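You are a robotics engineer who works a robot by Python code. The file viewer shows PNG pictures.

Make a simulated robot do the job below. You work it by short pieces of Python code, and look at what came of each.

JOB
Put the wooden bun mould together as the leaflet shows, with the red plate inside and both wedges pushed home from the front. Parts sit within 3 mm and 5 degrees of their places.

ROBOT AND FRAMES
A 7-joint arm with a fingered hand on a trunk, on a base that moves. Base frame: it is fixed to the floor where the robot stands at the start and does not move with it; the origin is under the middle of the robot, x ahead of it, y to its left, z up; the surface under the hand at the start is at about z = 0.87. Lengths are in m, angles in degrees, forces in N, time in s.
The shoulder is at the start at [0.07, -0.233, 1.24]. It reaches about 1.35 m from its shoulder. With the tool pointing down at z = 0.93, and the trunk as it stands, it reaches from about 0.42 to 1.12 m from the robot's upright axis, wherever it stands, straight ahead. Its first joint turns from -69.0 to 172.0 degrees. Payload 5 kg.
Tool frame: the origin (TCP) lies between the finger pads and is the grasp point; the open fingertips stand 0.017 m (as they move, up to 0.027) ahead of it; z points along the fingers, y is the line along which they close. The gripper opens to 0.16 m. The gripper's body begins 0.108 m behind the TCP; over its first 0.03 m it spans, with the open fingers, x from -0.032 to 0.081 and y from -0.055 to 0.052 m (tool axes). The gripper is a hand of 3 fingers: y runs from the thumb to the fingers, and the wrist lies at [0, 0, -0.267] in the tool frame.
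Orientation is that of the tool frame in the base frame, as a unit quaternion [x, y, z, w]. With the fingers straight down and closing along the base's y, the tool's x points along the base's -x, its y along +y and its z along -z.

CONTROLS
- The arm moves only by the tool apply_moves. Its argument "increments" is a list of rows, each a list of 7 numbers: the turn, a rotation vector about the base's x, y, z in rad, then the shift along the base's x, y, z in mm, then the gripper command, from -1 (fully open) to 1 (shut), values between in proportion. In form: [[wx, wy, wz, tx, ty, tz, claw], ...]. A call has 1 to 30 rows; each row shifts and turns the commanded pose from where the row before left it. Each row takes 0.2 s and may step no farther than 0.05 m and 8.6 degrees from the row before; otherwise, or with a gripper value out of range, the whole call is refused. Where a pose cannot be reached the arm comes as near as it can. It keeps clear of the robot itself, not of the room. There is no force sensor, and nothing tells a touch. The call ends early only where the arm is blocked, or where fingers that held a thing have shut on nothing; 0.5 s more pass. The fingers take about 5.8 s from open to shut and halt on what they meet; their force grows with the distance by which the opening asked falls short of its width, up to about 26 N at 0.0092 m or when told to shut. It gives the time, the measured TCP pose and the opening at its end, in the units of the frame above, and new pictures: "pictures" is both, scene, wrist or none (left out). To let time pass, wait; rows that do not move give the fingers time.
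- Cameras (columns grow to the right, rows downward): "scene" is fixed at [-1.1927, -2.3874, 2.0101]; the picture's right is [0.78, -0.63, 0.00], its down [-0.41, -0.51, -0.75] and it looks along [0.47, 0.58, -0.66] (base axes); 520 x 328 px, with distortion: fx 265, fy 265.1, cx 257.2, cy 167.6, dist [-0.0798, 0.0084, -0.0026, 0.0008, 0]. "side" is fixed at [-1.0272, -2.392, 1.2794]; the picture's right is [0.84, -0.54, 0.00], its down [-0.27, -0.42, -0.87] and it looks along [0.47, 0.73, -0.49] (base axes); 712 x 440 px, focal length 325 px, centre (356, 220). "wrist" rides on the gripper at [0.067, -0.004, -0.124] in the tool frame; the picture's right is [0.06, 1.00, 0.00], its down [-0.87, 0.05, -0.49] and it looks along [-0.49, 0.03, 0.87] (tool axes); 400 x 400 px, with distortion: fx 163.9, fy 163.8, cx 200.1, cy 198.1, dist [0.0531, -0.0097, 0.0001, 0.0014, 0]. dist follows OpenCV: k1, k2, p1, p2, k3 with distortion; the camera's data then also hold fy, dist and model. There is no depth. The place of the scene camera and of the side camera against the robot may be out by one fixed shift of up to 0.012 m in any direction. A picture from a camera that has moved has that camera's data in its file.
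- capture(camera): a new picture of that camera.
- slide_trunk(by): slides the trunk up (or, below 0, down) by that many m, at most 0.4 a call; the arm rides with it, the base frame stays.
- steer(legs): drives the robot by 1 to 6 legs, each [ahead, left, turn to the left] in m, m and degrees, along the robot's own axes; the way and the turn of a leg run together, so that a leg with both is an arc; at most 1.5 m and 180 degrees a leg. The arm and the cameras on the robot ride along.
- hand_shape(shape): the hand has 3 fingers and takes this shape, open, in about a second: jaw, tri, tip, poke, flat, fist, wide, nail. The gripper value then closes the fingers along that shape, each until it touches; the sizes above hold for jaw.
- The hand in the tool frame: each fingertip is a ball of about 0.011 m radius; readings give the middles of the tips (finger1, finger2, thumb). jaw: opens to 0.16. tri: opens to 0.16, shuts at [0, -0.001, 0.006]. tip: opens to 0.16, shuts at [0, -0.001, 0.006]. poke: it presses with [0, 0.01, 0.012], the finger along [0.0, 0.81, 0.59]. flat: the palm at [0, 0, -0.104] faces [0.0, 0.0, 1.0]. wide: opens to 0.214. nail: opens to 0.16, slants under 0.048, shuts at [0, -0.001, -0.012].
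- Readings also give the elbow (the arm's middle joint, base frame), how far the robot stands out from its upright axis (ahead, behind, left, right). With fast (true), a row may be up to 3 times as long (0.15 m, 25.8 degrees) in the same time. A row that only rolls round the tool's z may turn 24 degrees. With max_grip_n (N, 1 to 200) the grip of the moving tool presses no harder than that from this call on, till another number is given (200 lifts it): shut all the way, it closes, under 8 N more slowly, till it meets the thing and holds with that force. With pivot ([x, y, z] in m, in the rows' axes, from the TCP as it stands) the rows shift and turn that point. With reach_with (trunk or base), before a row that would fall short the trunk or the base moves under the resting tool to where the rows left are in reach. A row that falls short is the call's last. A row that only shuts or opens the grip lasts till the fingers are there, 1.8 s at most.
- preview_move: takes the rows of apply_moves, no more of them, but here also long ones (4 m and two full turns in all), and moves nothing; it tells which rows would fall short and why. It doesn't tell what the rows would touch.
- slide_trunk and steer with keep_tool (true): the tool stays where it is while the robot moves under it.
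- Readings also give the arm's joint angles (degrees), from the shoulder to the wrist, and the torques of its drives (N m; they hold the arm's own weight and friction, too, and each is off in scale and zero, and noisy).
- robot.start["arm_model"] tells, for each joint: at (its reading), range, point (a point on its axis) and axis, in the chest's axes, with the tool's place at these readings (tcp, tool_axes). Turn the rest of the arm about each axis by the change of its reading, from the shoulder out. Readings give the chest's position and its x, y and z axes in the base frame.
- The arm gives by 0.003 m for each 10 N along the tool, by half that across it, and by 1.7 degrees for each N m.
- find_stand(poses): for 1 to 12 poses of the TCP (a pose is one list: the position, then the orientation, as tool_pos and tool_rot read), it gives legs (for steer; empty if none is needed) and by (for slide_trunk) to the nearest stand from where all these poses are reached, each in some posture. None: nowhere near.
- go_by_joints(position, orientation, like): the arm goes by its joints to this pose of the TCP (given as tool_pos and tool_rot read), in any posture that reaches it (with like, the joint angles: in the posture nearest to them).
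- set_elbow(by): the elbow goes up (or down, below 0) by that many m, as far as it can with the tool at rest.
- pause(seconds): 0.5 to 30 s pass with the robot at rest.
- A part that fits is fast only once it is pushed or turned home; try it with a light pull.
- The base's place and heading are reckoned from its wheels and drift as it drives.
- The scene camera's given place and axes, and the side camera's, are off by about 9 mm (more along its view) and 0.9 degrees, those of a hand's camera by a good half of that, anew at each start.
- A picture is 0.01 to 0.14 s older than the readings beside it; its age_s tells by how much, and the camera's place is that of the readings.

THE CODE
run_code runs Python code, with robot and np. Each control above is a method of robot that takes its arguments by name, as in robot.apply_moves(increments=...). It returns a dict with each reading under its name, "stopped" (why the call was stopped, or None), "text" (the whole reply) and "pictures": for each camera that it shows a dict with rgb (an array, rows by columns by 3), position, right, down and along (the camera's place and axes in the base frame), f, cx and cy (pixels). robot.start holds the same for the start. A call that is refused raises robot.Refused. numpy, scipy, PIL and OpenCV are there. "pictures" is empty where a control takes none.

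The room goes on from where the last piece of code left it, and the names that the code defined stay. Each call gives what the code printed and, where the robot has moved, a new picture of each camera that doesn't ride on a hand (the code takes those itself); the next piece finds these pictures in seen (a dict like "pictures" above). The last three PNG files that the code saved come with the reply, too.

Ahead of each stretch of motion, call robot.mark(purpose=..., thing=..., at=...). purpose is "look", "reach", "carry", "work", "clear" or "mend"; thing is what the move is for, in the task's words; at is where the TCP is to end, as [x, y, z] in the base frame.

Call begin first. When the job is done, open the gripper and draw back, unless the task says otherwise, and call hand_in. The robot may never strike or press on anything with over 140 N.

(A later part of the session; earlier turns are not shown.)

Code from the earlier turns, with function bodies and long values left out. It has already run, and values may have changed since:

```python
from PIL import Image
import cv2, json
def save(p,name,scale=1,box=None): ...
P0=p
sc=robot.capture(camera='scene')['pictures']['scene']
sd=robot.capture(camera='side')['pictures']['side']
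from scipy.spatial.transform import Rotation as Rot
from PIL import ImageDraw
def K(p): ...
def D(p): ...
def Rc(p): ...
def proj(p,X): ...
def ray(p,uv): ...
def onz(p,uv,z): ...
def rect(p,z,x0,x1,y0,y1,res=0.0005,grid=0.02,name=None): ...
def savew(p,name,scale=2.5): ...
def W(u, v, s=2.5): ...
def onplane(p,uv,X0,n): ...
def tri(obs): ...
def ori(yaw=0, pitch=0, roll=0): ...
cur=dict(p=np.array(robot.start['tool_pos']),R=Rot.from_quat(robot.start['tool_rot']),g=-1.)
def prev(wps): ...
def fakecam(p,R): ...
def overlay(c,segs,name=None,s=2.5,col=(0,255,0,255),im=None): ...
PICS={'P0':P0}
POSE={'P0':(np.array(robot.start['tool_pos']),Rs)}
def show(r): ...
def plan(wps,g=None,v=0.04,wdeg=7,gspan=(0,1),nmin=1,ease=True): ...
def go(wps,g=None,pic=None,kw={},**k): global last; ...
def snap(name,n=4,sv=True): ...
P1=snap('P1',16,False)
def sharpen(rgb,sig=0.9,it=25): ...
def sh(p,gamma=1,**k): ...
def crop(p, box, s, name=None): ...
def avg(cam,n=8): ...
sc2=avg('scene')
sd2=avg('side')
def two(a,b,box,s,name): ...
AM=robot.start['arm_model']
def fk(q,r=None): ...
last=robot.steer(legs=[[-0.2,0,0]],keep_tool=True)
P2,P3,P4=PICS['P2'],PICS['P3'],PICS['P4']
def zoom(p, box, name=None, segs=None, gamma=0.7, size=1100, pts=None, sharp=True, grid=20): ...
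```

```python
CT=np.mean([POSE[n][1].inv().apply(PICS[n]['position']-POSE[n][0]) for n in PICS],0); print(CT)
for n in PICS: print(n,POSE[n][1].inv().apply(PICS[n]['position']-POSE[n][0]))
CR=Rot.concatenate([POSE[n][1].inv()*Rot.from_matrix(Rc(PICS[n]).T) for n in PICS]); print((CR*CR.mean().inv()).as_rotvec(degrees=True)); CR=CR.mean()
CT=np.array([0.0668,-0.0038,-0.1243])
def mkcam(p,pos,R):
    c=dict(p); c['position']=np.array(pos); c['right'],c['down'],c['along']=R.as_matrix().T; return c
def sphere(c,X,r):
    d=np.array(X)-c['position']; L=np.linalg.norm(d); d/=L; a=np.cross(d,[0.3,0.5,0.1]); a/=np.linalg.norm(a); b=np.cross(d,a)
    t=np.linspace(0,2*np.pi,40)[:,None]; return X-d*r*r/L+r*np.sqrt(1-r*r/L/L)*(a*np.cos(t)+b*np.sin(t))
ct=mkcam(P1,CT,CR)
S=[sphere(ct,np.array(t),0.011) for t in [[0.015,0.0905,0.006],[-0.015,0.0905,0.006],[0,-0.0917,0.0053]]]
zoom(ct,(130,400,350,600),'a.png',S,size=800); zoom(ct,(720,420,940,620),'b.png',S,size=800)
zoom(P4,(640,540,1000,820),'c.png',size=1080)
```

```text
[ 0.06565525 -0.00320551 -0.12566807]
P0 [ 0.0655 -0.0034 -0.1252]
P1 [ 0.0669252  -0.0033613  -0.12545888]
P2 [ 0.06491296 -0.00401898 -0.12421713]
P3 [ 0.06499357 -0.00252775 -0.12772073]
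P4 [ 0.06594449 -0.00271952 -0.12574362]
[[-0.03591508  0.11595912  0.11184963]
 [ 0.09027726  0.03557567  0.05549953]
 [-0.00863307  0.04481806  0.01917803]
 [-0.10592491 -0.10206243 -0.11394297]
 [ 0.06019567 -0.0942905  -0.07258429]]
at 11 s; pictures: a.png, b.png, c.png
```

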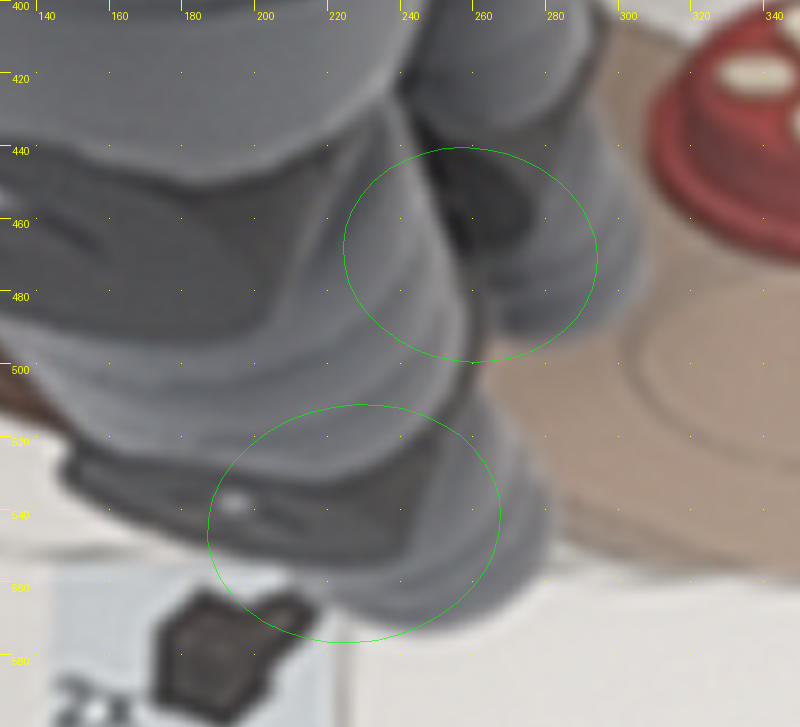

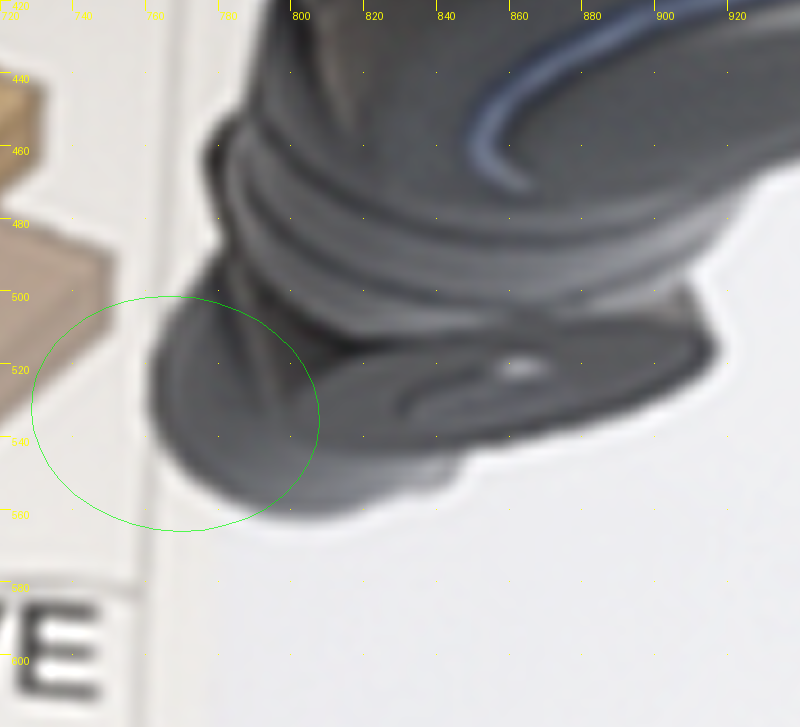

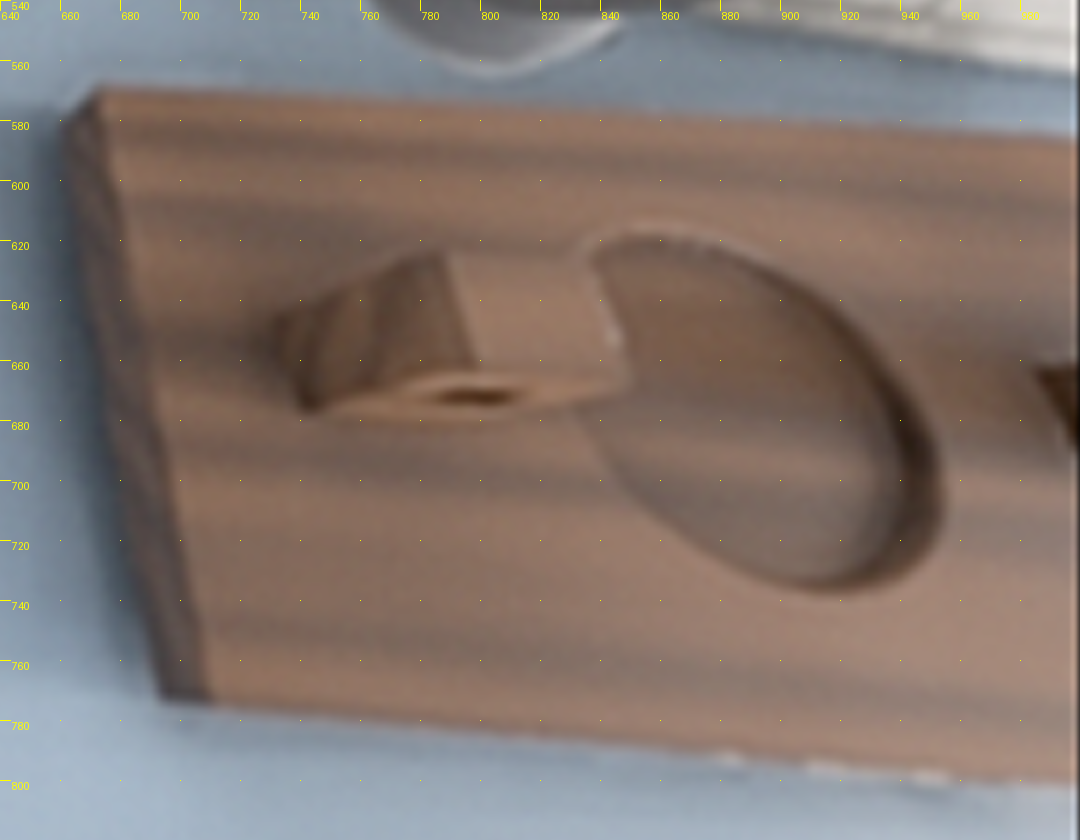

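```python
from scipy.optimize import least_squares
from scipy.ndimage import map_coordinates
CT=np.array([0.066,-0.0034,-0.1252])
PR={}; V={}; OBS={}
def par(n,v,s): PR[n]=(np.atleast_1d(np.array(v,float)),np.broadcast_to(np.array(s,float),np.atleast_1d(v).shape)); V[n]=PR[n][0].copy()
class Tr(dict):
    def __getitem__(s,k): s.used.add(k); return dict.__getitem__(s,k)
def rv(w): return cv2.Rodrigues(np.array(w,float))[0]
par('het',[0,0,0],0.004); par('her',[0,0,0],np.radians(0.45))
def addpic(n,st=0.0012,sr=0.15): par('c'+n,[0]*6,[st]*3+[np.radians(sr)]*3)
CRm=CR.as_matrix()
def cam(n,v=None):
    v=V if v is None else v
    if n.endswith('@'):
        p=PICS[n[:-1]]; R=CRm@rv(v['her']); t=CT+CRm@v['het']
    else:
        p=PICS[n]; R=Rc(p).T; d=v['c'+n]; t=p['position']+R@v['het']+d[:3]; R=rv(d[3:])@R@rv(v['her'])
    c=dict(p); c['position']=t; c['right'],c['down'],c['along']=R.T; return c
def opt(key,n,f,uv,s=0.4,raw=False):
    uv=np.array(uv if raw else [W(*x) for x in uv]); OBS[key]=lambda v:((proj(cam(n,v),f(v))-uv)/s).ravel()
EP={}
def oedge(key,n,f,s=0.5,rng=2.0,thr=3,col=None,mask=None):
    c=cam(n); uv=proj(c,f(V)); t=np.gradient(uv,axis=0); t/=np.linalg.norm(t,axis=1,keepdims=True)+1e-9; nn=np.c_[-t[:,1],t[:,0]]
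    o=np.arange(-rng,rng+0.01,0.1); im=c['rgb'].astype(float)
    def smp(d):
        q=uv[:,None]+nn[:,None]*(o+d)[None,:,None]
        return np.stack([map_coordinates(im[...,k],[q[...,1],q[...,0]],order=3,mode='nearest') for k in range(3)],-1)
    g=smp(0.5)-smp(-0.5); g=np.linalg.norm(g,axis=-1) if col is None else np.abs(g@np.array(col,float))
    i=g.argmax(1); ok=(i>0)&(i<len(o)-1)&(g.max(1)>thr)&(uv>3).all(1)&(uv<396).all(1)
    if mask is not None: ok&=mask(*(((399-uv+0.5)*2.5-0.5).T))
    m=(uv+nn*o[i][:,None])[ok]; nn=nn[ok]; EP[key]=(n,m)
    if ok.sum(): OBS[key]=lambda v:((proj(cam(n,v),f(v)[ok])-m)*nn).sum(1)/s
    else: OBS.pop(key,None)
def solve(free=None,it=8,verbose=True,keys=None):
    global COV
    deps={}
    for k,f in OBS.items():
        if keys is not None and k not in keys: continue
        t=Tr(V); t.used=set(); f(t); deps[k]=t.used
    names=[n for n in V if free is None or n in free]; idx={}; o=0
    for n in names: idx[n]=o; o+=len(V[n])
    for _ in range(it):
        H=np.zeros((o,o)); b=np.zeros(o)
        for n in names:
            sl=np.arange(idx[n],idx[n]+len(V[n])); H[sl,sl]+=1/PR[n][1]**2; b[sl]-=(V[n]-PR[n][0])/PR[n][1]**2
        for k in deps:
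            f=OBS[k]; ds=[n for n in deps[k] if n in idx]
            if not ds: continue
            r=f(V); J=[]; I=[]
            for n in ds:
                for j in range(len(V[n])):
                    x=V[n][j]; V[n][j]=x+1e-6; J.append((f(V)-r)/1e-6); V[n][j]=x; I.append(idx[n]+j)
            J=np.array(J).T; w=1/np.sqrt(1+(r/1.5)**2)
            H[np.ix_(I,I)]+=J.T@(J*w[:,None]); b[I]-=J.T@(w*r)
        dx=np.linalg.solve(H,b)
        for n in names: V[n]=V[n]+dx[idx[n]:idx[n]+len(V[n])]
        if np.abs(dx).max()<1e-5: break
    sd_=np.sqrt(np.diag(np.linalg.inv(H))); COV={n:sd_[idx[n]:idx[n]+len(V[n])] for n in names}
    if verbose: print({k:round(float(np.sqrt(np.mean(OBS[k](V)**2))),1) for k in deps if any(n in idx for n in deps[k]) and np.sqrt(np.mean(OBS[k](V)**2))>0.9})
def rep(*ns):
    for n in ns or V: print(n,np.round(V[n]*1000,1),'+-',np.round(COV.get(n,np.zeros(1))*1000,1))
np.set_printoptions(suppress=True,linewidth=160,precision=4)
par('base',[0.5485,-0.251,0.897,0],[.02,.02,.02,.1]); par('bdim',[0.049,0.0945,0.02],0.01)
par('post',[0.060,0.009,0.0125,0.045,0.003,0.004],[.01,.01,.01,.02,.002,.002]); par('hole',[0.005,0.022,0.034],0.01); par('rec',[0.026,0.005],0.005)
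def B(v,X): b=v['base']; return np.array(X,float)@rv([0,0,b[3]]).T+b[:3]
def line(a,b,n=12,m=0.06): return np.array(a)+(np.array(b)-np.array(a))*np.linspace(m,1-m,n)[:,None]
def bedge(k,z=0):
    def f(v):
        w,l,t=v['bdim']; c=dict(F=([-w,l],[-w,-l]),K=([w,l],[w,-l]),L=([-w,l],[w,l]),R=([-w,-l],[w,-l]))[k]
        return B(v,line(c[0]+[-z*t],c[1]+[-z*t],24 if k in 'FK' else 14))
    return f
def pp(v,s,code): # s=+1 left post; code: F/K , L/R , b/c/t ; holes: h + L/R + t/b
    py,d,w,h,c,ch=v['post']; sy={'L':1,'R':-1,'M':0}[code[1]]
    if code[0]=='h':
        hw,z0,z1=v['hole']; return [-d,s*py+sy*hw,dict(b=z0,t=z1,m=(z0+z1)/2)[code[2]]]
    return [d*(1 if code[0]=='K' else -1),s*py+sy*(w-(c if code[2]=='t' else 0)),dict(b=0,c=h-ch,t=h)[code[2]]]
def opost(n,s,d,sg=0.5): opt(f'{n}post{s}',n,lambda v:B(v,[pp(v,s,k) for k in d]),list(d.values()),sg)
def circ(c,r,n=36,a=(0,360)):
    t=np.radians(np.linspace(a[0],a[1],n)); return np.array(c)+r*np.c_[np.cos(t),np.sin(t),0*t]
def basesegs(v=V):
    S=[bedge(k)(v) for k in 'FKLR']+[B(v,circ([0,0,0],v['rec'][0]))]
    for s in (1,-1):
        for L in (['FLb','FLc','FLt','FRt','FRc','FRb','FLb'],['KLb','KLc','KLt','KRt','KRc','KRb'],['FLt','KLt'],['FRt','KRt'],['hLb','hLt','hRt','hRb','hLb']): S.append(B(v,[pp(v,s,k) for k in L]))
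    return S
for n in ('P0','P1','P2','P3'): addpic(n)
addpic('P4',0.003,0.25)
opost('P2',1,dict(FLt=(314,629.3),FRt=(359.3,631),FLb=(330.7,667.3),FRb=(382.7,668.7),hLt=(332.7,643.3),hRt=(355,644),hRb=(360.3,652.3),hLb=(338.7,651.7)))
opost('P2',-1,dict(KLt=(589.7,608.3),KRt=(630.7,610),FLb=(573.7,679.3),FRb=(626.7,682),hLt=(597.3,655),hRt=(621.3,656),hRb=(619.3,665.7),hLb=(595.3,664.7)))
opost('P0',1,dict(KLt=(162.5,743.3),KRt=(224.2,744.6),FLt=(138.3,804.6),FRt=(201.7,807),KRc=(237,744.2),FRc=(216.3,806.3),FRb=(279.6,788.3)))
opost('P0',-1,dict(KLt=(537.5,760.8),KRt=(597.5,763),KRc=(607,763.3),FLt=(539,825),FRt=(601.7,829)))
opost('P4',1,dict(KLt=(788.3,624.7),FLt=(799.7,663.7),FRt=(850.7,666),KRt=(836.7,626.7),FLb=(740,678),KLb=(731.3,646),hMm=(799.3,672.3)))
def bc(v,L): w,l,t=v['bdim']; return B(v,[[a*w,b*l,-c*t] for a,b,c in L])
opt('P0c','P0',lambda v:bc(v,[(-1,1,0),(1,1,0),(-1,-1,0),(1,-1,0)]),[(104,934),(222,634),(661,972),(628,653)],1)
opt('P2c','P2',lambda v:bc(v,[(-1,1,0),(1,1,0),(-1,-1,0),(1,-1,0),(-1,-1,1),(-1,1,1)]),[(253,765),(331,573),(691,791),(645,587),(675,802),(275,777)],1)
opt('P3c','P3',lambda v:bc(v,[(-1,1,0),(1,1,0)]),[(708,768),(674,568)],1)
opt('P4c','P4',lambda v:bc(v,[(-1,1,0),(1,1,0),(-1,1,1),(1,1,1)]),[(711,775),(673,569),(693.3,773.3),(660.7,581.3)],0.6)
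opt('P1c','P1',lambda v:bc(v,[(1,-1,0)]),[(210,876)],2)
# tie points
def tie(k,d,s=0.6):
    X,_=tri([(cam(n),W(*uv)) for n,uv in d.items()]); par(k,X,0.05)
    for n,uv in d.items(): opt(k+n,n,lambda v:v[k][None],[uv],s)
tie('t_lbl',dict(P0=(328,560),P2=(402,537),P3=(697,516),P4=(699,519)),1)
tie('t_x1',dict(P0=(650,323),P2=(642,346)),1)
tie('t_x2',dict(P0=(584,595),P2=(607,556),P1=(215,811)),1)
tie('t_x3',dict(P0=(870,648),P2=(830,593),P1=(476,828)),1)
# fingertips
par('tipr',[0.0105],0.0007)
def otip(key,n,X,a0,a1,s=0.6,rng=2):
    par(key,X,0.0006)
    def f(v):
        c=cam(n+'@',v); r=v['tipr'][0]; d=v[key]-c['position']; L=np.linalg.norm(d); d=d/L
        a=-c['right']+d*(c['right']@d); a/=np.linalg.norm(a); b=np.cross(d,a); t=np.radians(np.linspace(a0,a1,12))[:,None]
        return v[key]-d*r*r/L+r*np.sqrt(1-r*r/L/L)*(a*np.cos(t)+b*np.sin(t))
    oedge(key,n+'@',f,s,rng)
V['het']=np.array([0.008,0,0.004])
def base_edges(n,ks,**k):
    for e in ks: oedge(n+'b'+e,n,bedge(e[0].upper(),int(e[0].islower())),col=[1,0,-1],thr=5,**k)
solve([n for n in V if n not in('het',)],verbose=False)
for i in range(3):
    otip('f1','P1',[0.015,0.0905,0.006],-20,100,rng=3); otip('f2','P1',[-0.015,0.0905,0.006],-10,100,rng=3); otip('th','P1',[0,-0.0917,0.0053],80,200,rng=3)
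    base_edges('P0','FKLR'); base_edges('P2','KLR'); base_edges('P3','KFl'); base_edges('P4','KFl'); base_edges('P1','K')
    solve(verbose=i==2)
rep()
zoom(cam('P2'),(240,550,720,820),'a.png',basesegs(),size=1440)
zoom(cam('P0'),(90,610,690,990),'b.png',basesegs(),size=1440)
ct=cam('P1@'); zoom(ct,(130,400,940,620),'c.png',[sphere(ct,V[k],V['tipr'][0]) for k in('f1','f2','th')],size=1620)
```

```text
{'P2post1': 1.3, 'P2post-1': 1.2, 'P3c': 1.1, 'P4c': 0.9, 'f2': 1.9}
het [ 5.5 -3.   4.8] +- [0.7 0.6 1. ]
her [ 2.9 13.1  5.9] +- [2.2 2.7 2.7]
base [ 548.1 -241.7  893.4    8.4] +- [0.9 0.9 1.6 3.3]
bdim [49.6 94.5 24.3] +- [0.3 0.5 0.9]
post [60.3  7.9 12.4 44.   2.9  2.6] +- [0.3 0.1 0.2 0.5 0.2 0.6]
hole [ 5.2 21.7 31.2] +- [0.2 0.7 0.7]
rec [26.  5.] +- [5. 5.]
cP0 [ 1.   0.2 -0.4  1.4  0.6 -0.8] +- [0.8 0.8 0.7 2.1 2.1 1.7]
cP1 [ 0.9  0.2  0.5  0.7 -1.1 -0.9] +- [1.  1.1 1.2 2.5 2.5 2.3]
cP2 [-1.  -0.   0.7 -0.5 -0.9 -0.7] +- [0.8 0.8 0.7 2.  2.2 1.8]
cP3 [-0.4 -0.4 -0.5  0.5  0.8 -0.1] +- [0.9 1.  0.8 2.4 2.4 1.9]
cP4 [-3.2  0.2 -1.2  1.9  1.7  1.6] +- [1.1 1.3 1.  3.6 3.2 2.3]
t_lbl [ 642.1 -176.5  874. ] +- [1.6 1.2 2.4]
t_x1 [ 689.9 -324.6  997.4] +- [6.4 2.4 4.4]
t_x2 [ 628.2 -319.6  881.3] +- [1.6 1.2 2.9]
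t_x3 [ 611.2 -452.4  880.8] +- [1.6 1.8 2.6]
tipr [11.2] +- [0.4]
f1 [15.1 90.8  5.9] +- [0.5 0.5 0.6]
f2 [-15.7  90.1   5.8] +- [0.5 0.5 0.5]
th [  0.5 -91.7   5.5] +- [0.5 0.6 0.6]
at 11 s; pictures: a.png, b.png, c.png
```

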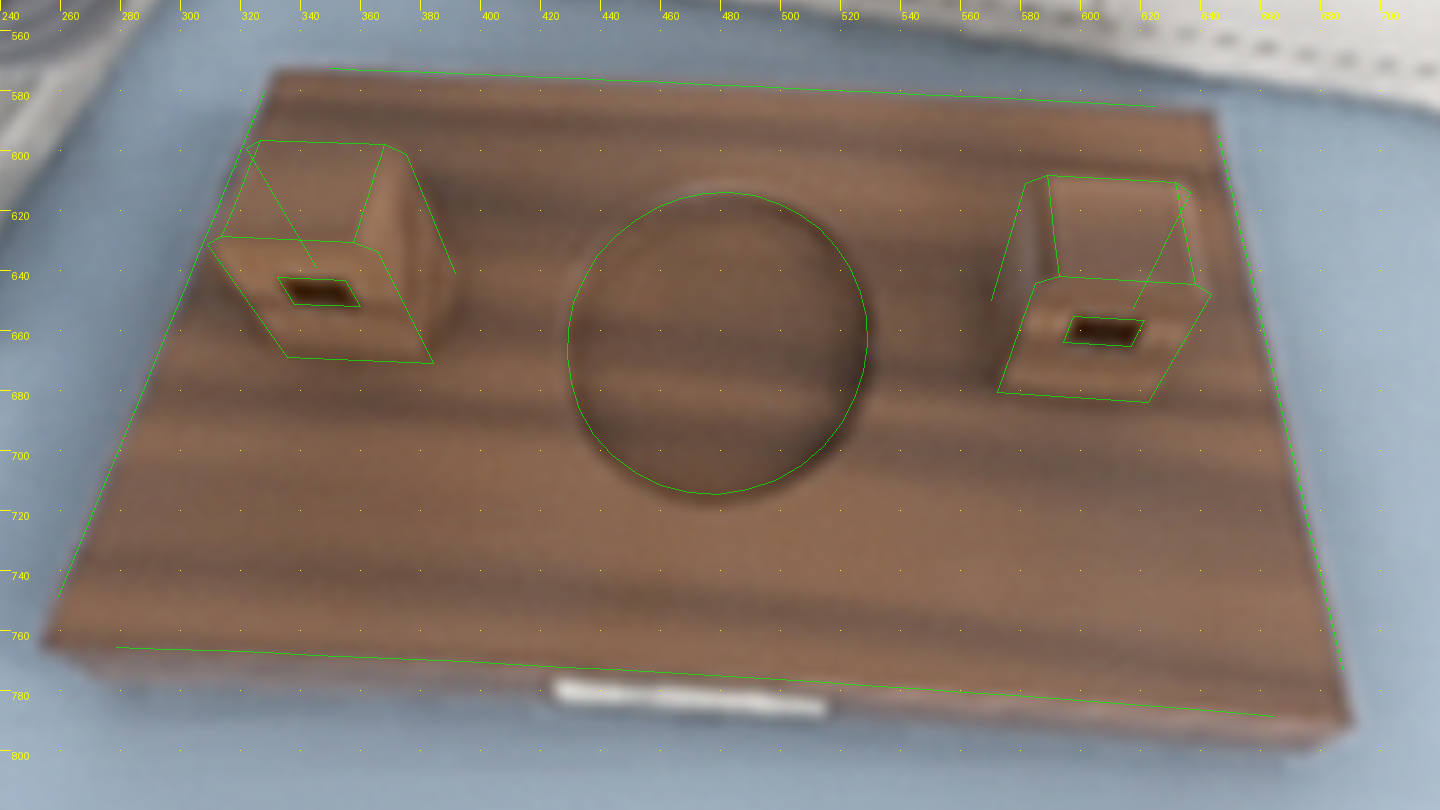

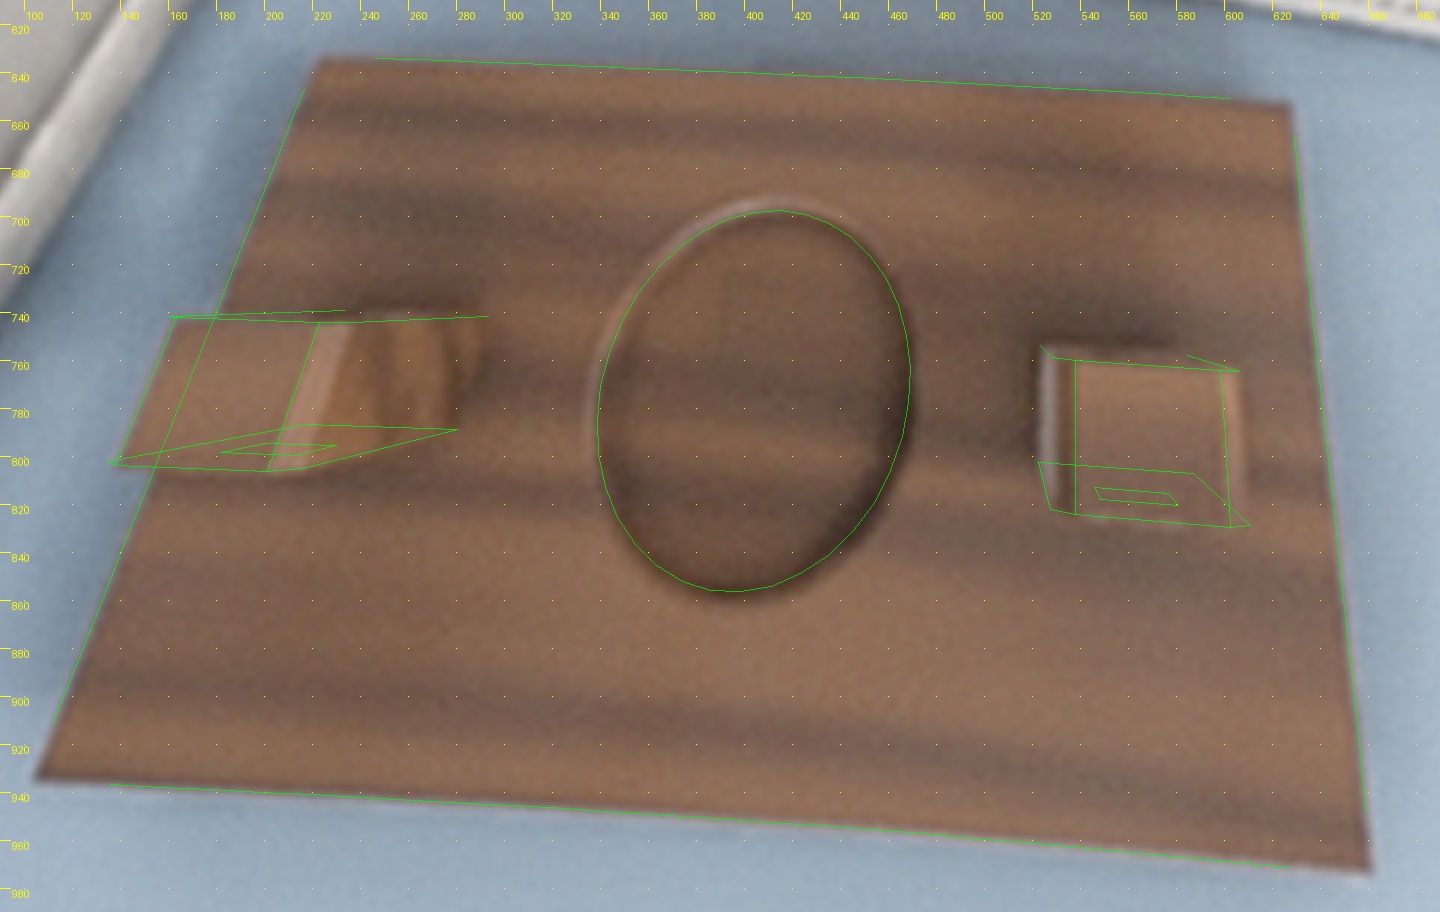

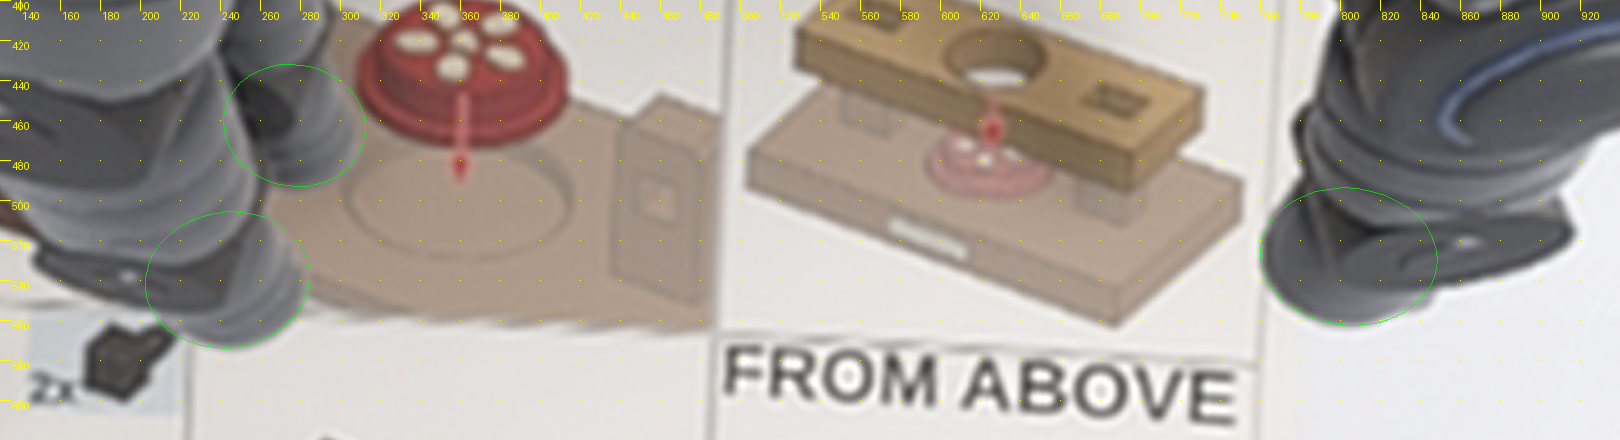

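```python
par('sess',[0]*6,[.004,.003,.002,.001,.003,.004]); S1={'P0','P1','P2','P3'}
addpic('P4')
def cam(n,v=None):
    v=V if v is None else v
    if n.endswith('@'):
        p=PICS[n[:-1]]; R=CRm@rv(v['her']); t=CT+CRm@v['het']
    else:
        p=PICS[n]; R=Rc(p).T; d=v['c'+n]; t=p['position']+R@v['het']+d[:3]; R=rv(d[3:])@R@rv(v['her'])
        if n in S1:
            s=v['sess']; Q=rv(s[3:]); o=np.array([0.5,-0.1,1.1]); t=Q@(t-o)+o+s[:3]; R=Q@R
    c=dict(p); c['position']=t; c['right'],c['down'],c['along']=R.T; return c
def blobs(n,box,thr=None):
    im=sharpen(PICS[n]['rgb'],it=15)[::-1,::-1].astype(np.float32); g=cv2.resize(im[...,1],None,fx=5,fy=5,interpolation=cv2.INTER_CUBIC)
    b=[int(x*2) for x in box]; g=g[b[1]:b[3],b[0]:b[2]]; thr=thr or (g.max()+np.percentile(g,5))/2
    k,l,st,c=cv2.connectedComponentsWithStats((g>thr).astype(np.uint8))
    out=[((c[i]+b[:2]+0.5)/2-0.5) for i in range(1,k) if st[i,4]>60 and st[i,0]>0 and st[i,1]>0 and st[i,0]+st[i,2]<g.shape[1] and st[i,1]+st[i,3]<g.shape[0]]
    return np.array(out)
par('pl',[0.559,-0.034,0.886,np.radians(97)],[.02,.02,.02,1]); par('pdim',[0.012,0.021,0.025,0.001,0.011,0.015],[.003,.003,.003,.0007,.003,.003])
def flower(v,k='pl'): q=v[k]; a=np.degrees(q[3]); return np.vstack([q[:3],circ(q[:3],v['pdim'][0],5,(a,a+288))])
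def oflower(n,box,f=flower):
    b=blobs(n.rstrip('@'),box); uv=np.array([W(*x) for x in b]); pr=proj(cam(n),f(V)); print(n,len(b))
    if len(b)==6: pr=pr-pr.mean(0)+uv.mean(0)
    i=[int(np.linalg.norm(pr-x,axis=1).argmin()) for x in uv]
    opt(n+'fl',n,lambda v:f(v)[i],uv,0.25,raw=True)
solve(verbose=False)
oflower('P2',(50,595,170,695)); oflower('P3',(430,590,522,685)); oflower('P4',(430,590,522,690))
solve()
def pc(v,r,z,a=(0,360),n=24,k='pl'): d=v['pdim']; return circ(v[k][:3]-[0,0,d[z]],d[r],n,a)
psegs=lambda k='pl':[pc(V,1,3,k=k),pc(V,2,4,k=k),pc(V,2,5,k=k)]
rep('pl','pdim','base','sess','het','her')
zoom(cam('P2'),(30,580,200,710),'a.png',psegs(),size=900); zoom(cam('P4'),(400,575,550,700),'b.png',psegs(),size=900); zoom(cam('P4'),(405,365,505,435),'c.png',size=900,gamma=0.5)
```

```text
P2 6
P3 6
P4 6
{'P2post1': 1.3, 'P2post-1': 1.2, 'P3c': 1.1, 'P4c': 0.9, 'f2': 1.9}
pl [ 556.8  -35.3  889.2 1705.9] +- [1.4 1.3 2.  8.2]
pdim [11.6 21.  25.   1.  11.  15. ] +- [0.1 3.  3.  0.7 3.  3. ]
base [ 551.1 -242.2  894.2    8.5] +- [1.5 1.6 1.9 3.9]
sess [ 3.  -0.5  0.8  0.  -0.3 -0.1] +- [1.5 1.5 1.2 1.  2.5 2.5]
het [ 5.4 -2.9  4.8] +- [0.7 0.7 1. ]
her [ 3.2 13.5  5.8] +- [2.8 2.7 2.7]
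at 11 s; pictures: a.png, b.png, c.png
```

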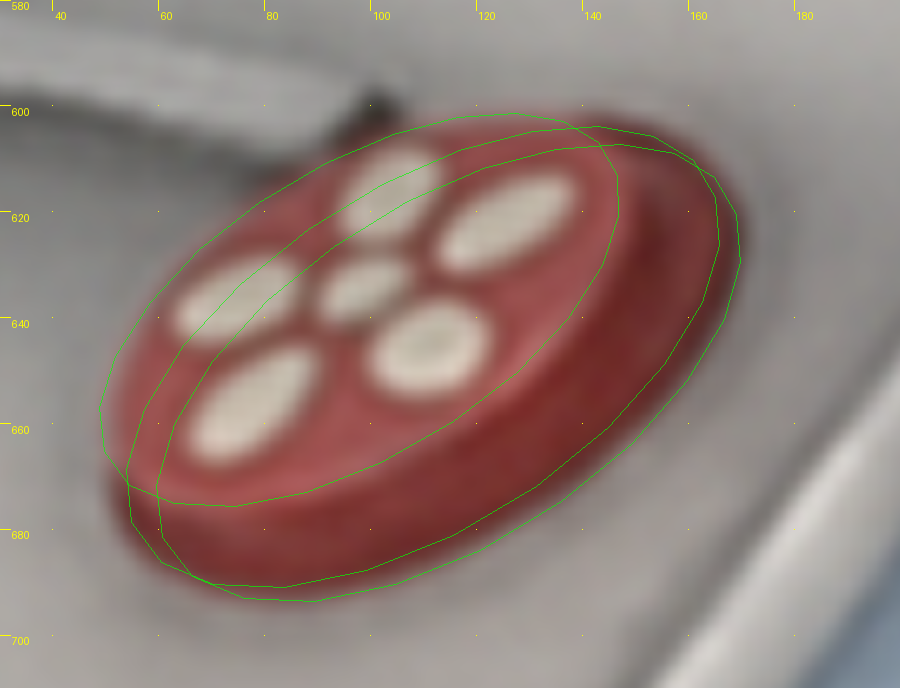

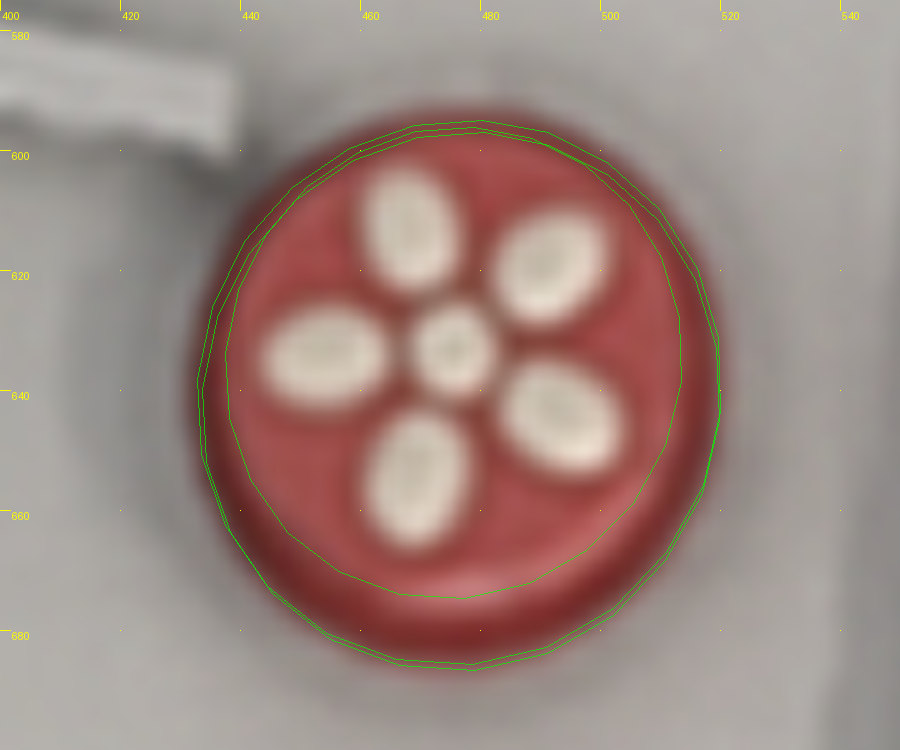

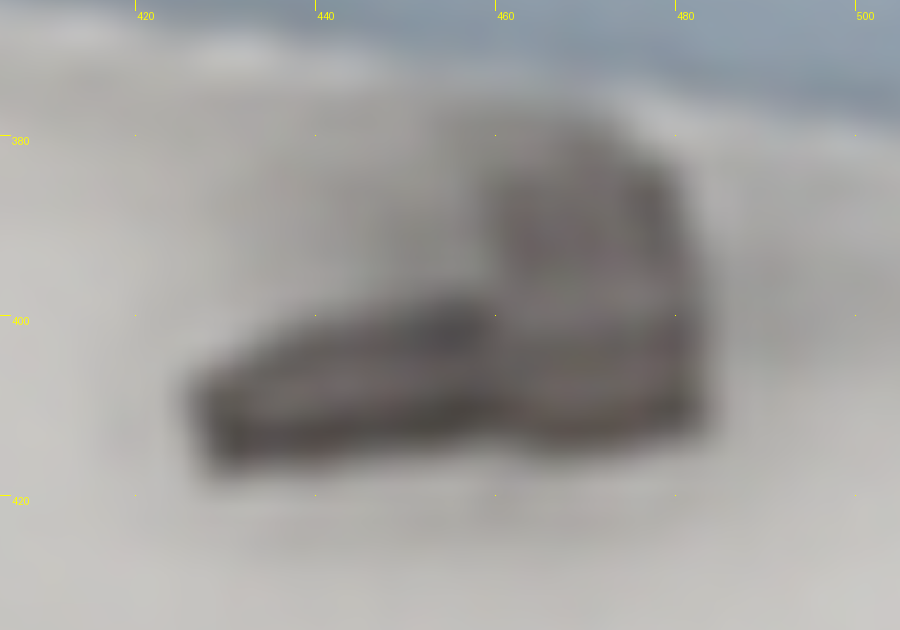

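```python
G=lambda w:1-2*w/0.16
Rp=ori(62,0); tp=np.array([0.5568,-0.0353,0.935])-Rp.apply([0,0.0014,0])
robot.mark(purpose='reach',thing='red plate',at=[float(tp[0]),float(tp[1]),0.894])
go([(tp,Rp)],g=G(0.066),nmin=15); snap('P5',8); addpic('P5')
zoom(cam('P5'),(300,400,740,720),'a.png',psegs(),size=1100)
print(POSE['P5'][1].inv().apply(PICS['P5']['position']-POSE['P5'][0]))
```

```text
t 14.5 pos [0.558, -0.0362, 0.9339] err mm [-0.  -0.2 -1.1] rot err [0.35 0.08 0.1 ] w 0.0615 stopped None
  tips [[0.0148, 0.0408, 0.0065], [-0.0143, 0.0409, 0.0061], [0.0, -0.0427, 0.0054]] elbow [0.3601, -0.3772, 1.4856] q [118.9, 17.8, -125.4, 103.6, -58.6, 20.7, 20.8] tq [52.34, -0.42, 16.24, -7.16, -0.09, 0.1, 0.29]
[ 0.065  -0.004  -0.1262]
at 14 s; pictures: scene, side, P5.png, a.png
```

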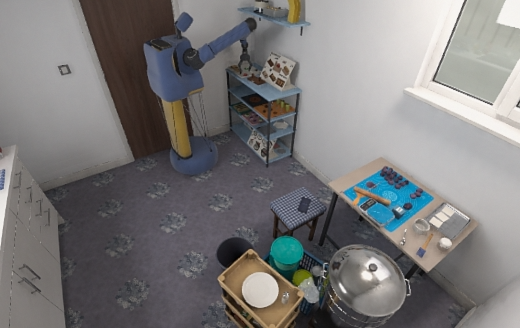

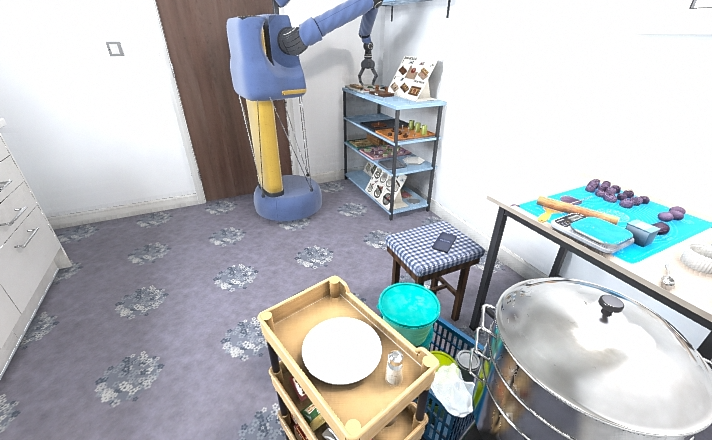

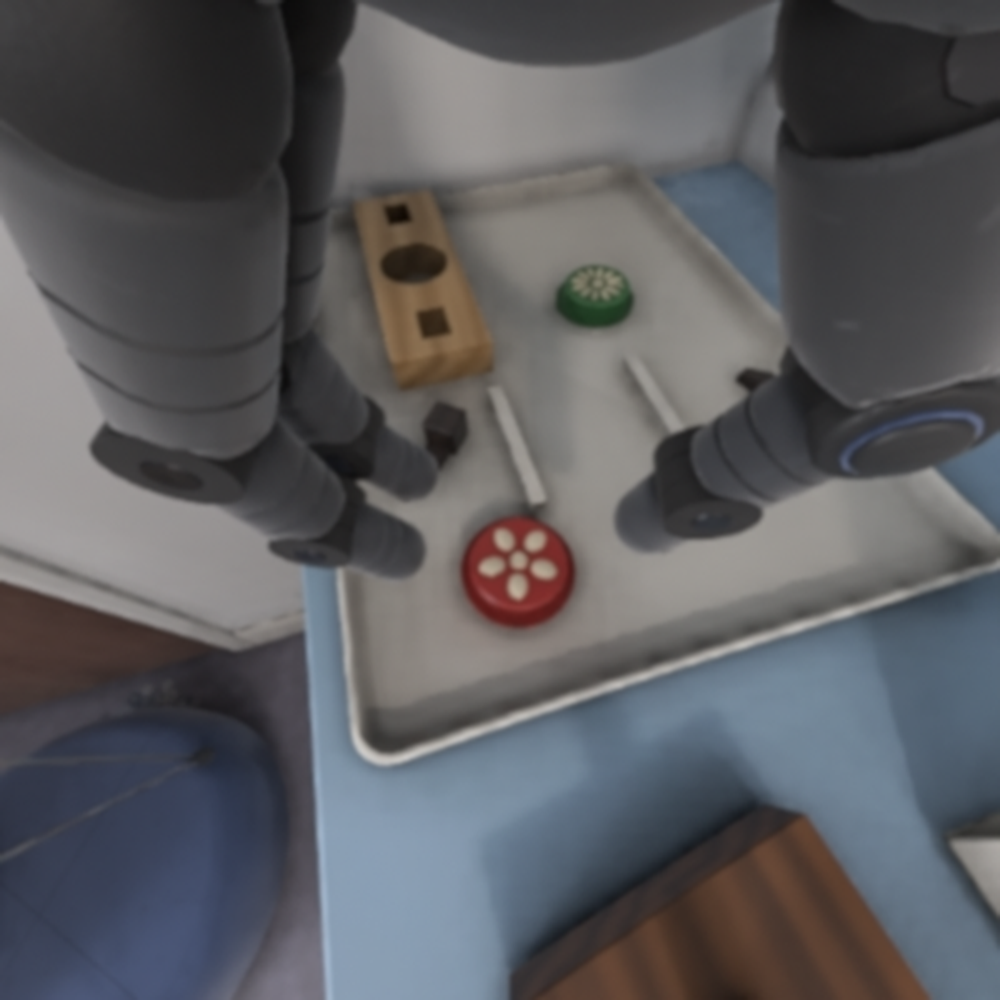

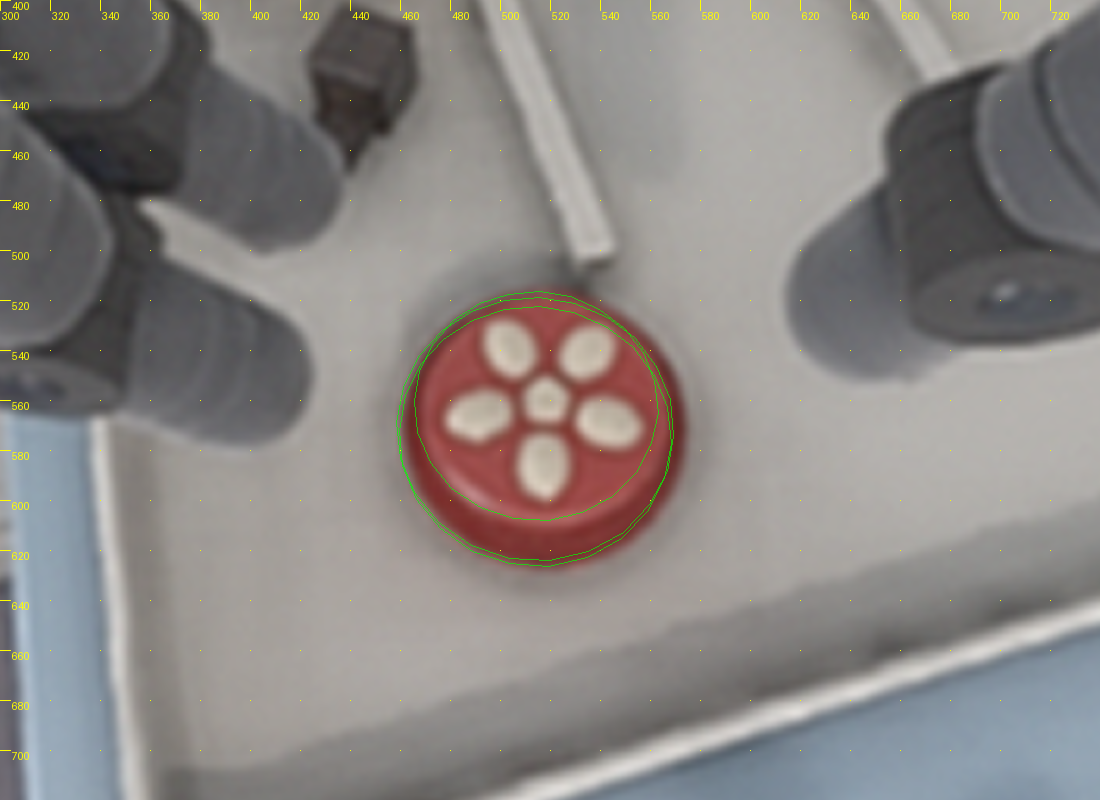

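```python
oflower('P5',(460,515,576,630))
T5=last['fingertips']
for i in range(2):
    otip('f1_5','P5',T5[0],-50,100,rng=3); otip('f2_5','P5',T5[1],-10,100,rng=3); otip('th_5','P5',T5[2],80,220,rng=3)
    oedge('P5bK','P5',bedge('K'),col=[1,0,-1],thr=5,rng=3); oedge('P5bl','P5',bedge('L',1),col=[0,0,1],thr=5,rng=3)
    oedge('P5pl','P5',lambda v:pc(v,2,5,(170,310)),col=[0,1,0]); oedge('P4pl','P4',lambda v:pc(v,2,5,(120,250)),col=[0,1,0]); oedge('P2pl','P2',lambda v:pc(v,2,5,(190,320)),col=[0,1,0])
    oedge('P4pl2','P4',lambda v:pc(v,2,4,(-70,90)),col=[0,1,0]); oedge('P2pl2','P2',lambda v:pc(v,1,3,(60,140)),col=[1,-1,0])
    solve(verbose=i==1)
rep('pl','pdim','base','bdim','sess','het','her','cP5','cP4','tipr','f1_5','f2_5','th_5')
def toolpose(n):
    c=cam(n); t=cam(n+'@'); R=Rc(c).T@Rc(t); return c['position']-R@t['position'],Rot.from_matrix(R)
p,R=toolpose('P5'); print(p,p-cur['p'],(R*cur['R'].inv()).as_rotvec(degrees=True),R.inv().apply(V['pl'][:3]-p))
ct=cam('P5@'); zoom(ct,(300,400,740,720),'a.png',[sphere(ct,V[k],V['tipr'][0]) for k in('f1_5','f2_5','th_5')]+[R.inv().apply(s-p) for s in psegs()],size=1100)
zoom(cam('P5'),(330,170,540,480),'b.png',size=840)
zoom(cam('P4'),(0,480,300,680),'c.png',size=1200)
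```

```text
P5 6
{'P2post1': 1.3, 'P2post-1': 1.2, 'P3c': 1.1, 'f2': 2.7, 'f2_5': 1.2, 'P5bl': 3.4}
pl [ 558.1  -35.7  888.6 1706.8] +- [1.  1.  1.6 6.9]
pdim [11.7 19.8 25.3 -0.1  7.7 14.1] +- [0.1 0.4 0.2 0.5 0.8 0.4]
base [ 552.2 -243.   893.9    8. ] +- [1.2 1.2 1.5 3.6]
bdim [49.7 94.7 24.4] +- [0.3 0.5 0.8]
sess [ 3.9 -0.6  0.2 -0.1 -0.6 -0.4] +- [1.3 1.3 1.  1.  2.5 2.2]
het [ 4.6 -2.2  4.3] +- [0.5 0.5 0.8]
her [ 4.  14.1  6. ] +- [2.7 2.6 2.5]
cP5 [-0.8 -0.   0.8  0.5  1.5 -0. ] +- [0.9 0.9 0.8 2.4 2.5 2. ]
cP4 [ 0.4  0.1 -0.8  1.3  0.3  0.2] +- [0.9 0.9 0.9 2.2 2.3 1.9]
tipr [10.4] +- [0.2]
f1_5 [14.8 41.5  6.5] +- [0.4 0.4 0.6]
f2_5 [-14.9  41.2   5.6] +- [0.4 0.4 0.5]
th_5 [  0.1 -42.8   5.4] +- [0.4 0.4 0.6]
[ 0.5579 -0.0353  0.9358] [-0.0001  0.0007  0.0008] [0.5113 0.1899 0.1265] [ 0.0006 -0.0007  0.0472]
at 14 s; pictures: a.png, b.png, c.png
```

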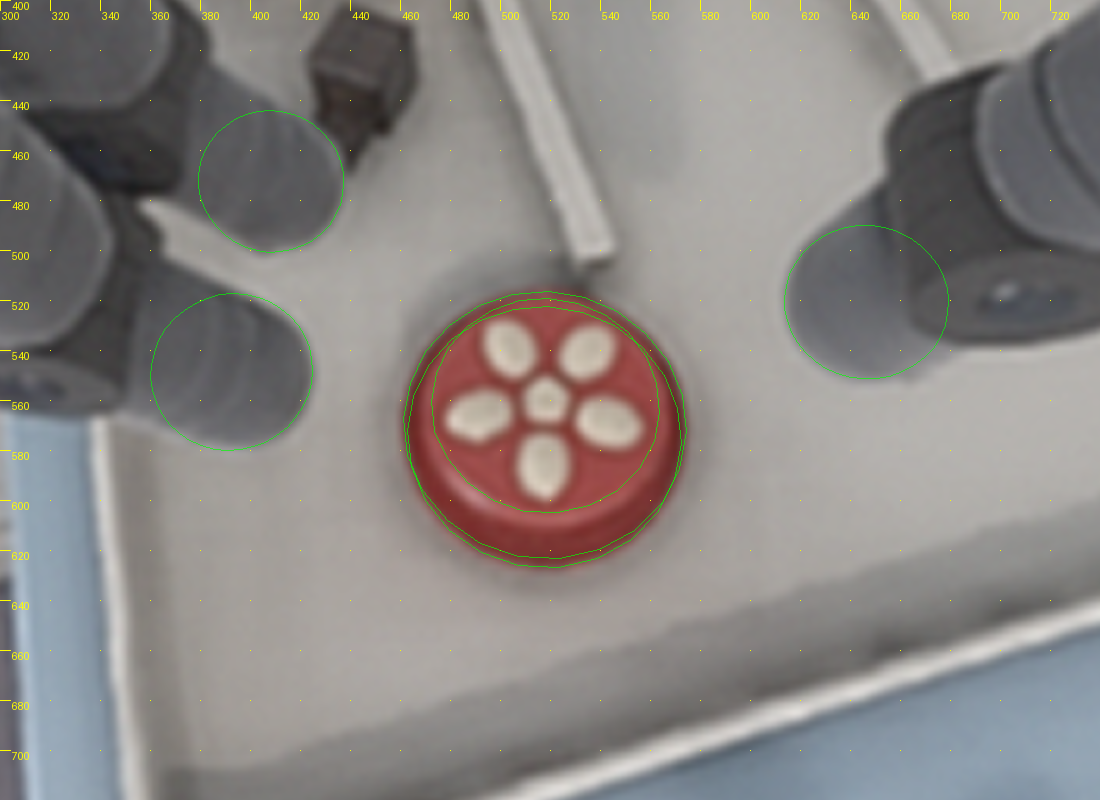

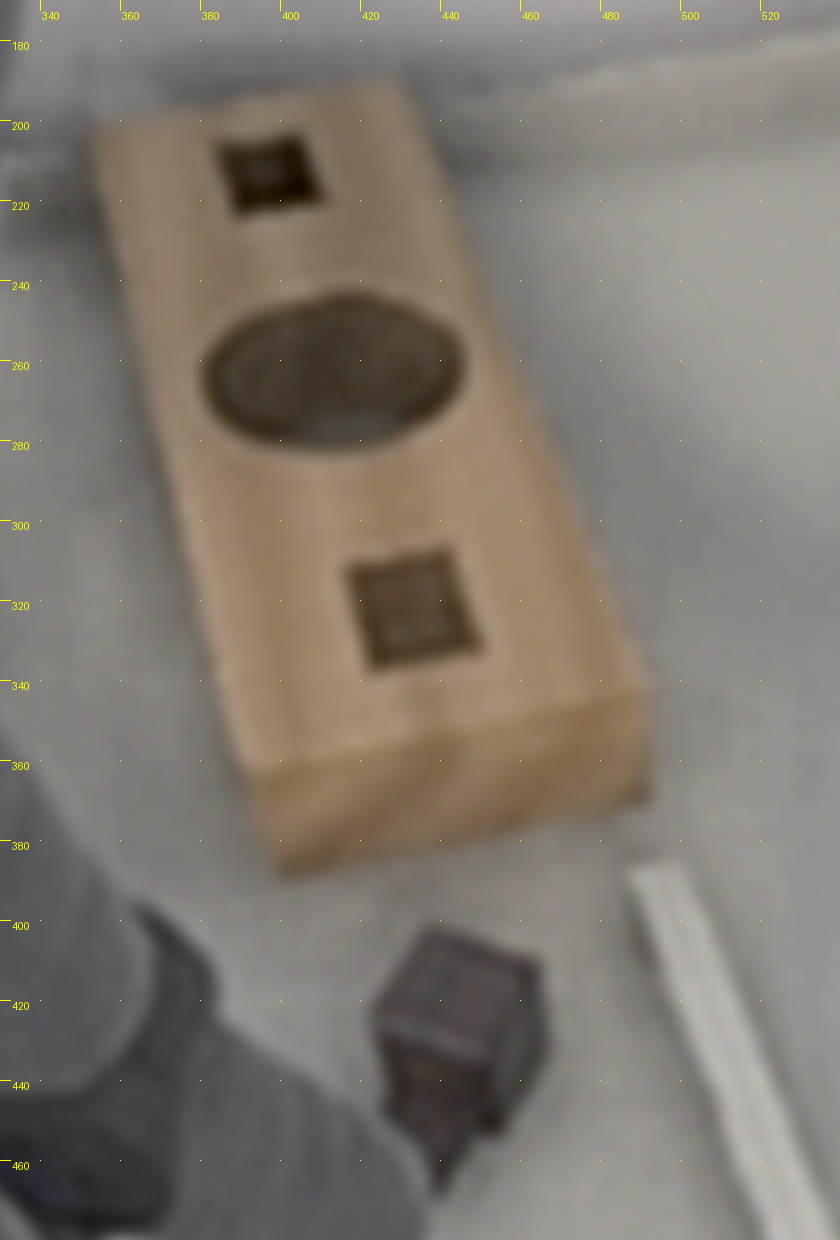

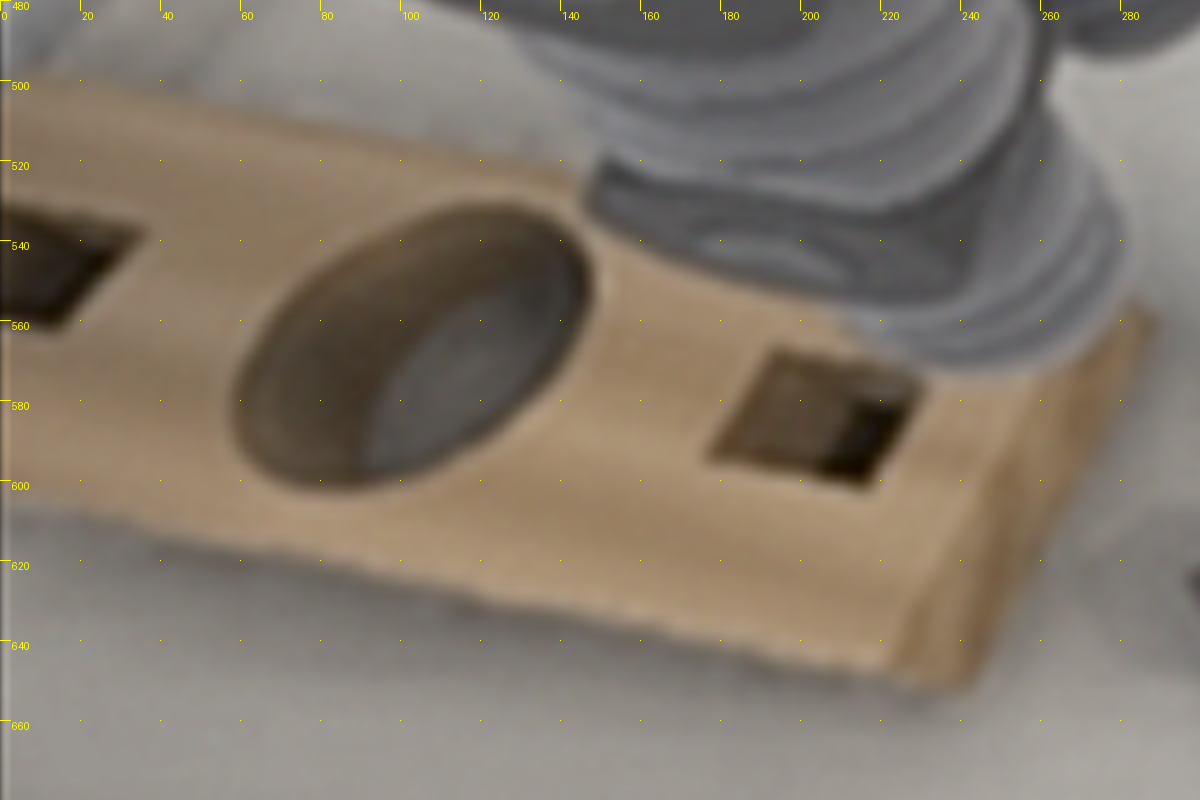

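```python
for k in ('P5bl','f2'): OBS.pop(k)
d=R.apply(R.inv().apply(V['pl'][:3]-p)-np.array([0,0.0012,0.0045])); print(d)
go([(cur['p']+d,Rp)],v=0.012); snap('P6',6,False); addpic('P6')
oflower('P6',(450,440,600,590)); solve(verbose=False)
p,R=toolpose('P6'); loc=R.inv().apply(V['pl'][:3]-p); print(loc)
if abs(loc[2]-0.0045)<0.002 and np.abs(loc[:2]).max()<0.004:
    go([(cur['p'],Rp)],g=G(0.02),kw=dict(max_grip_n=8)); snap('P7',6)
    zoom(PICS['P7'],(330,380,720,660),'a.png')
```

```text
[ 0.0013 -0.001  -0.0427]
t 15.9 pos [0.5588, -0.0354, 0.8921] err mm [-0.5  1.6 -0.2] rot err [ 0.41 -0.02  0.01] w 0.0652 stopped None
  tips [[0.015, 0.0427, 0.0064], [-0.0151, 0.0436, 0.0049], [-0.0003, -0.0445, 0.0056]] elbow [0.3743, -0.3731, 1.4599] q [116.2, 17.3, -126.9, 103.0, -56.7, 18.0, 20.9] tq [52.22, -0.11, 15.46, -6.22, 0.03, 0.17, 0.19]
P6 6
[0.0005 0.001  0.004 ]
t 17.2 pos [0.5584, -0.0351, 0.8924] err mm [-0.9  1.9  0.1] rot err [ 0.41 -0.02  0.01] w 0.0352 stopped None
  tips [[0.0152, 0.0287, 0.0059], [-0.0154, 0.029, 0.0061], [0.0001, -0.0291, 0.0049]] elbow [0.3743, -0.3731, 1.4599] q [116.2, 17.3, -126.9, 103.1, -56.6, 18.0, 21.0] tq [50.17, -0.69, 14.73, -6.58, 0.02, 0.24, 0.13]
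at 17 s; pictures: scene, side, P7.png, a.png
```

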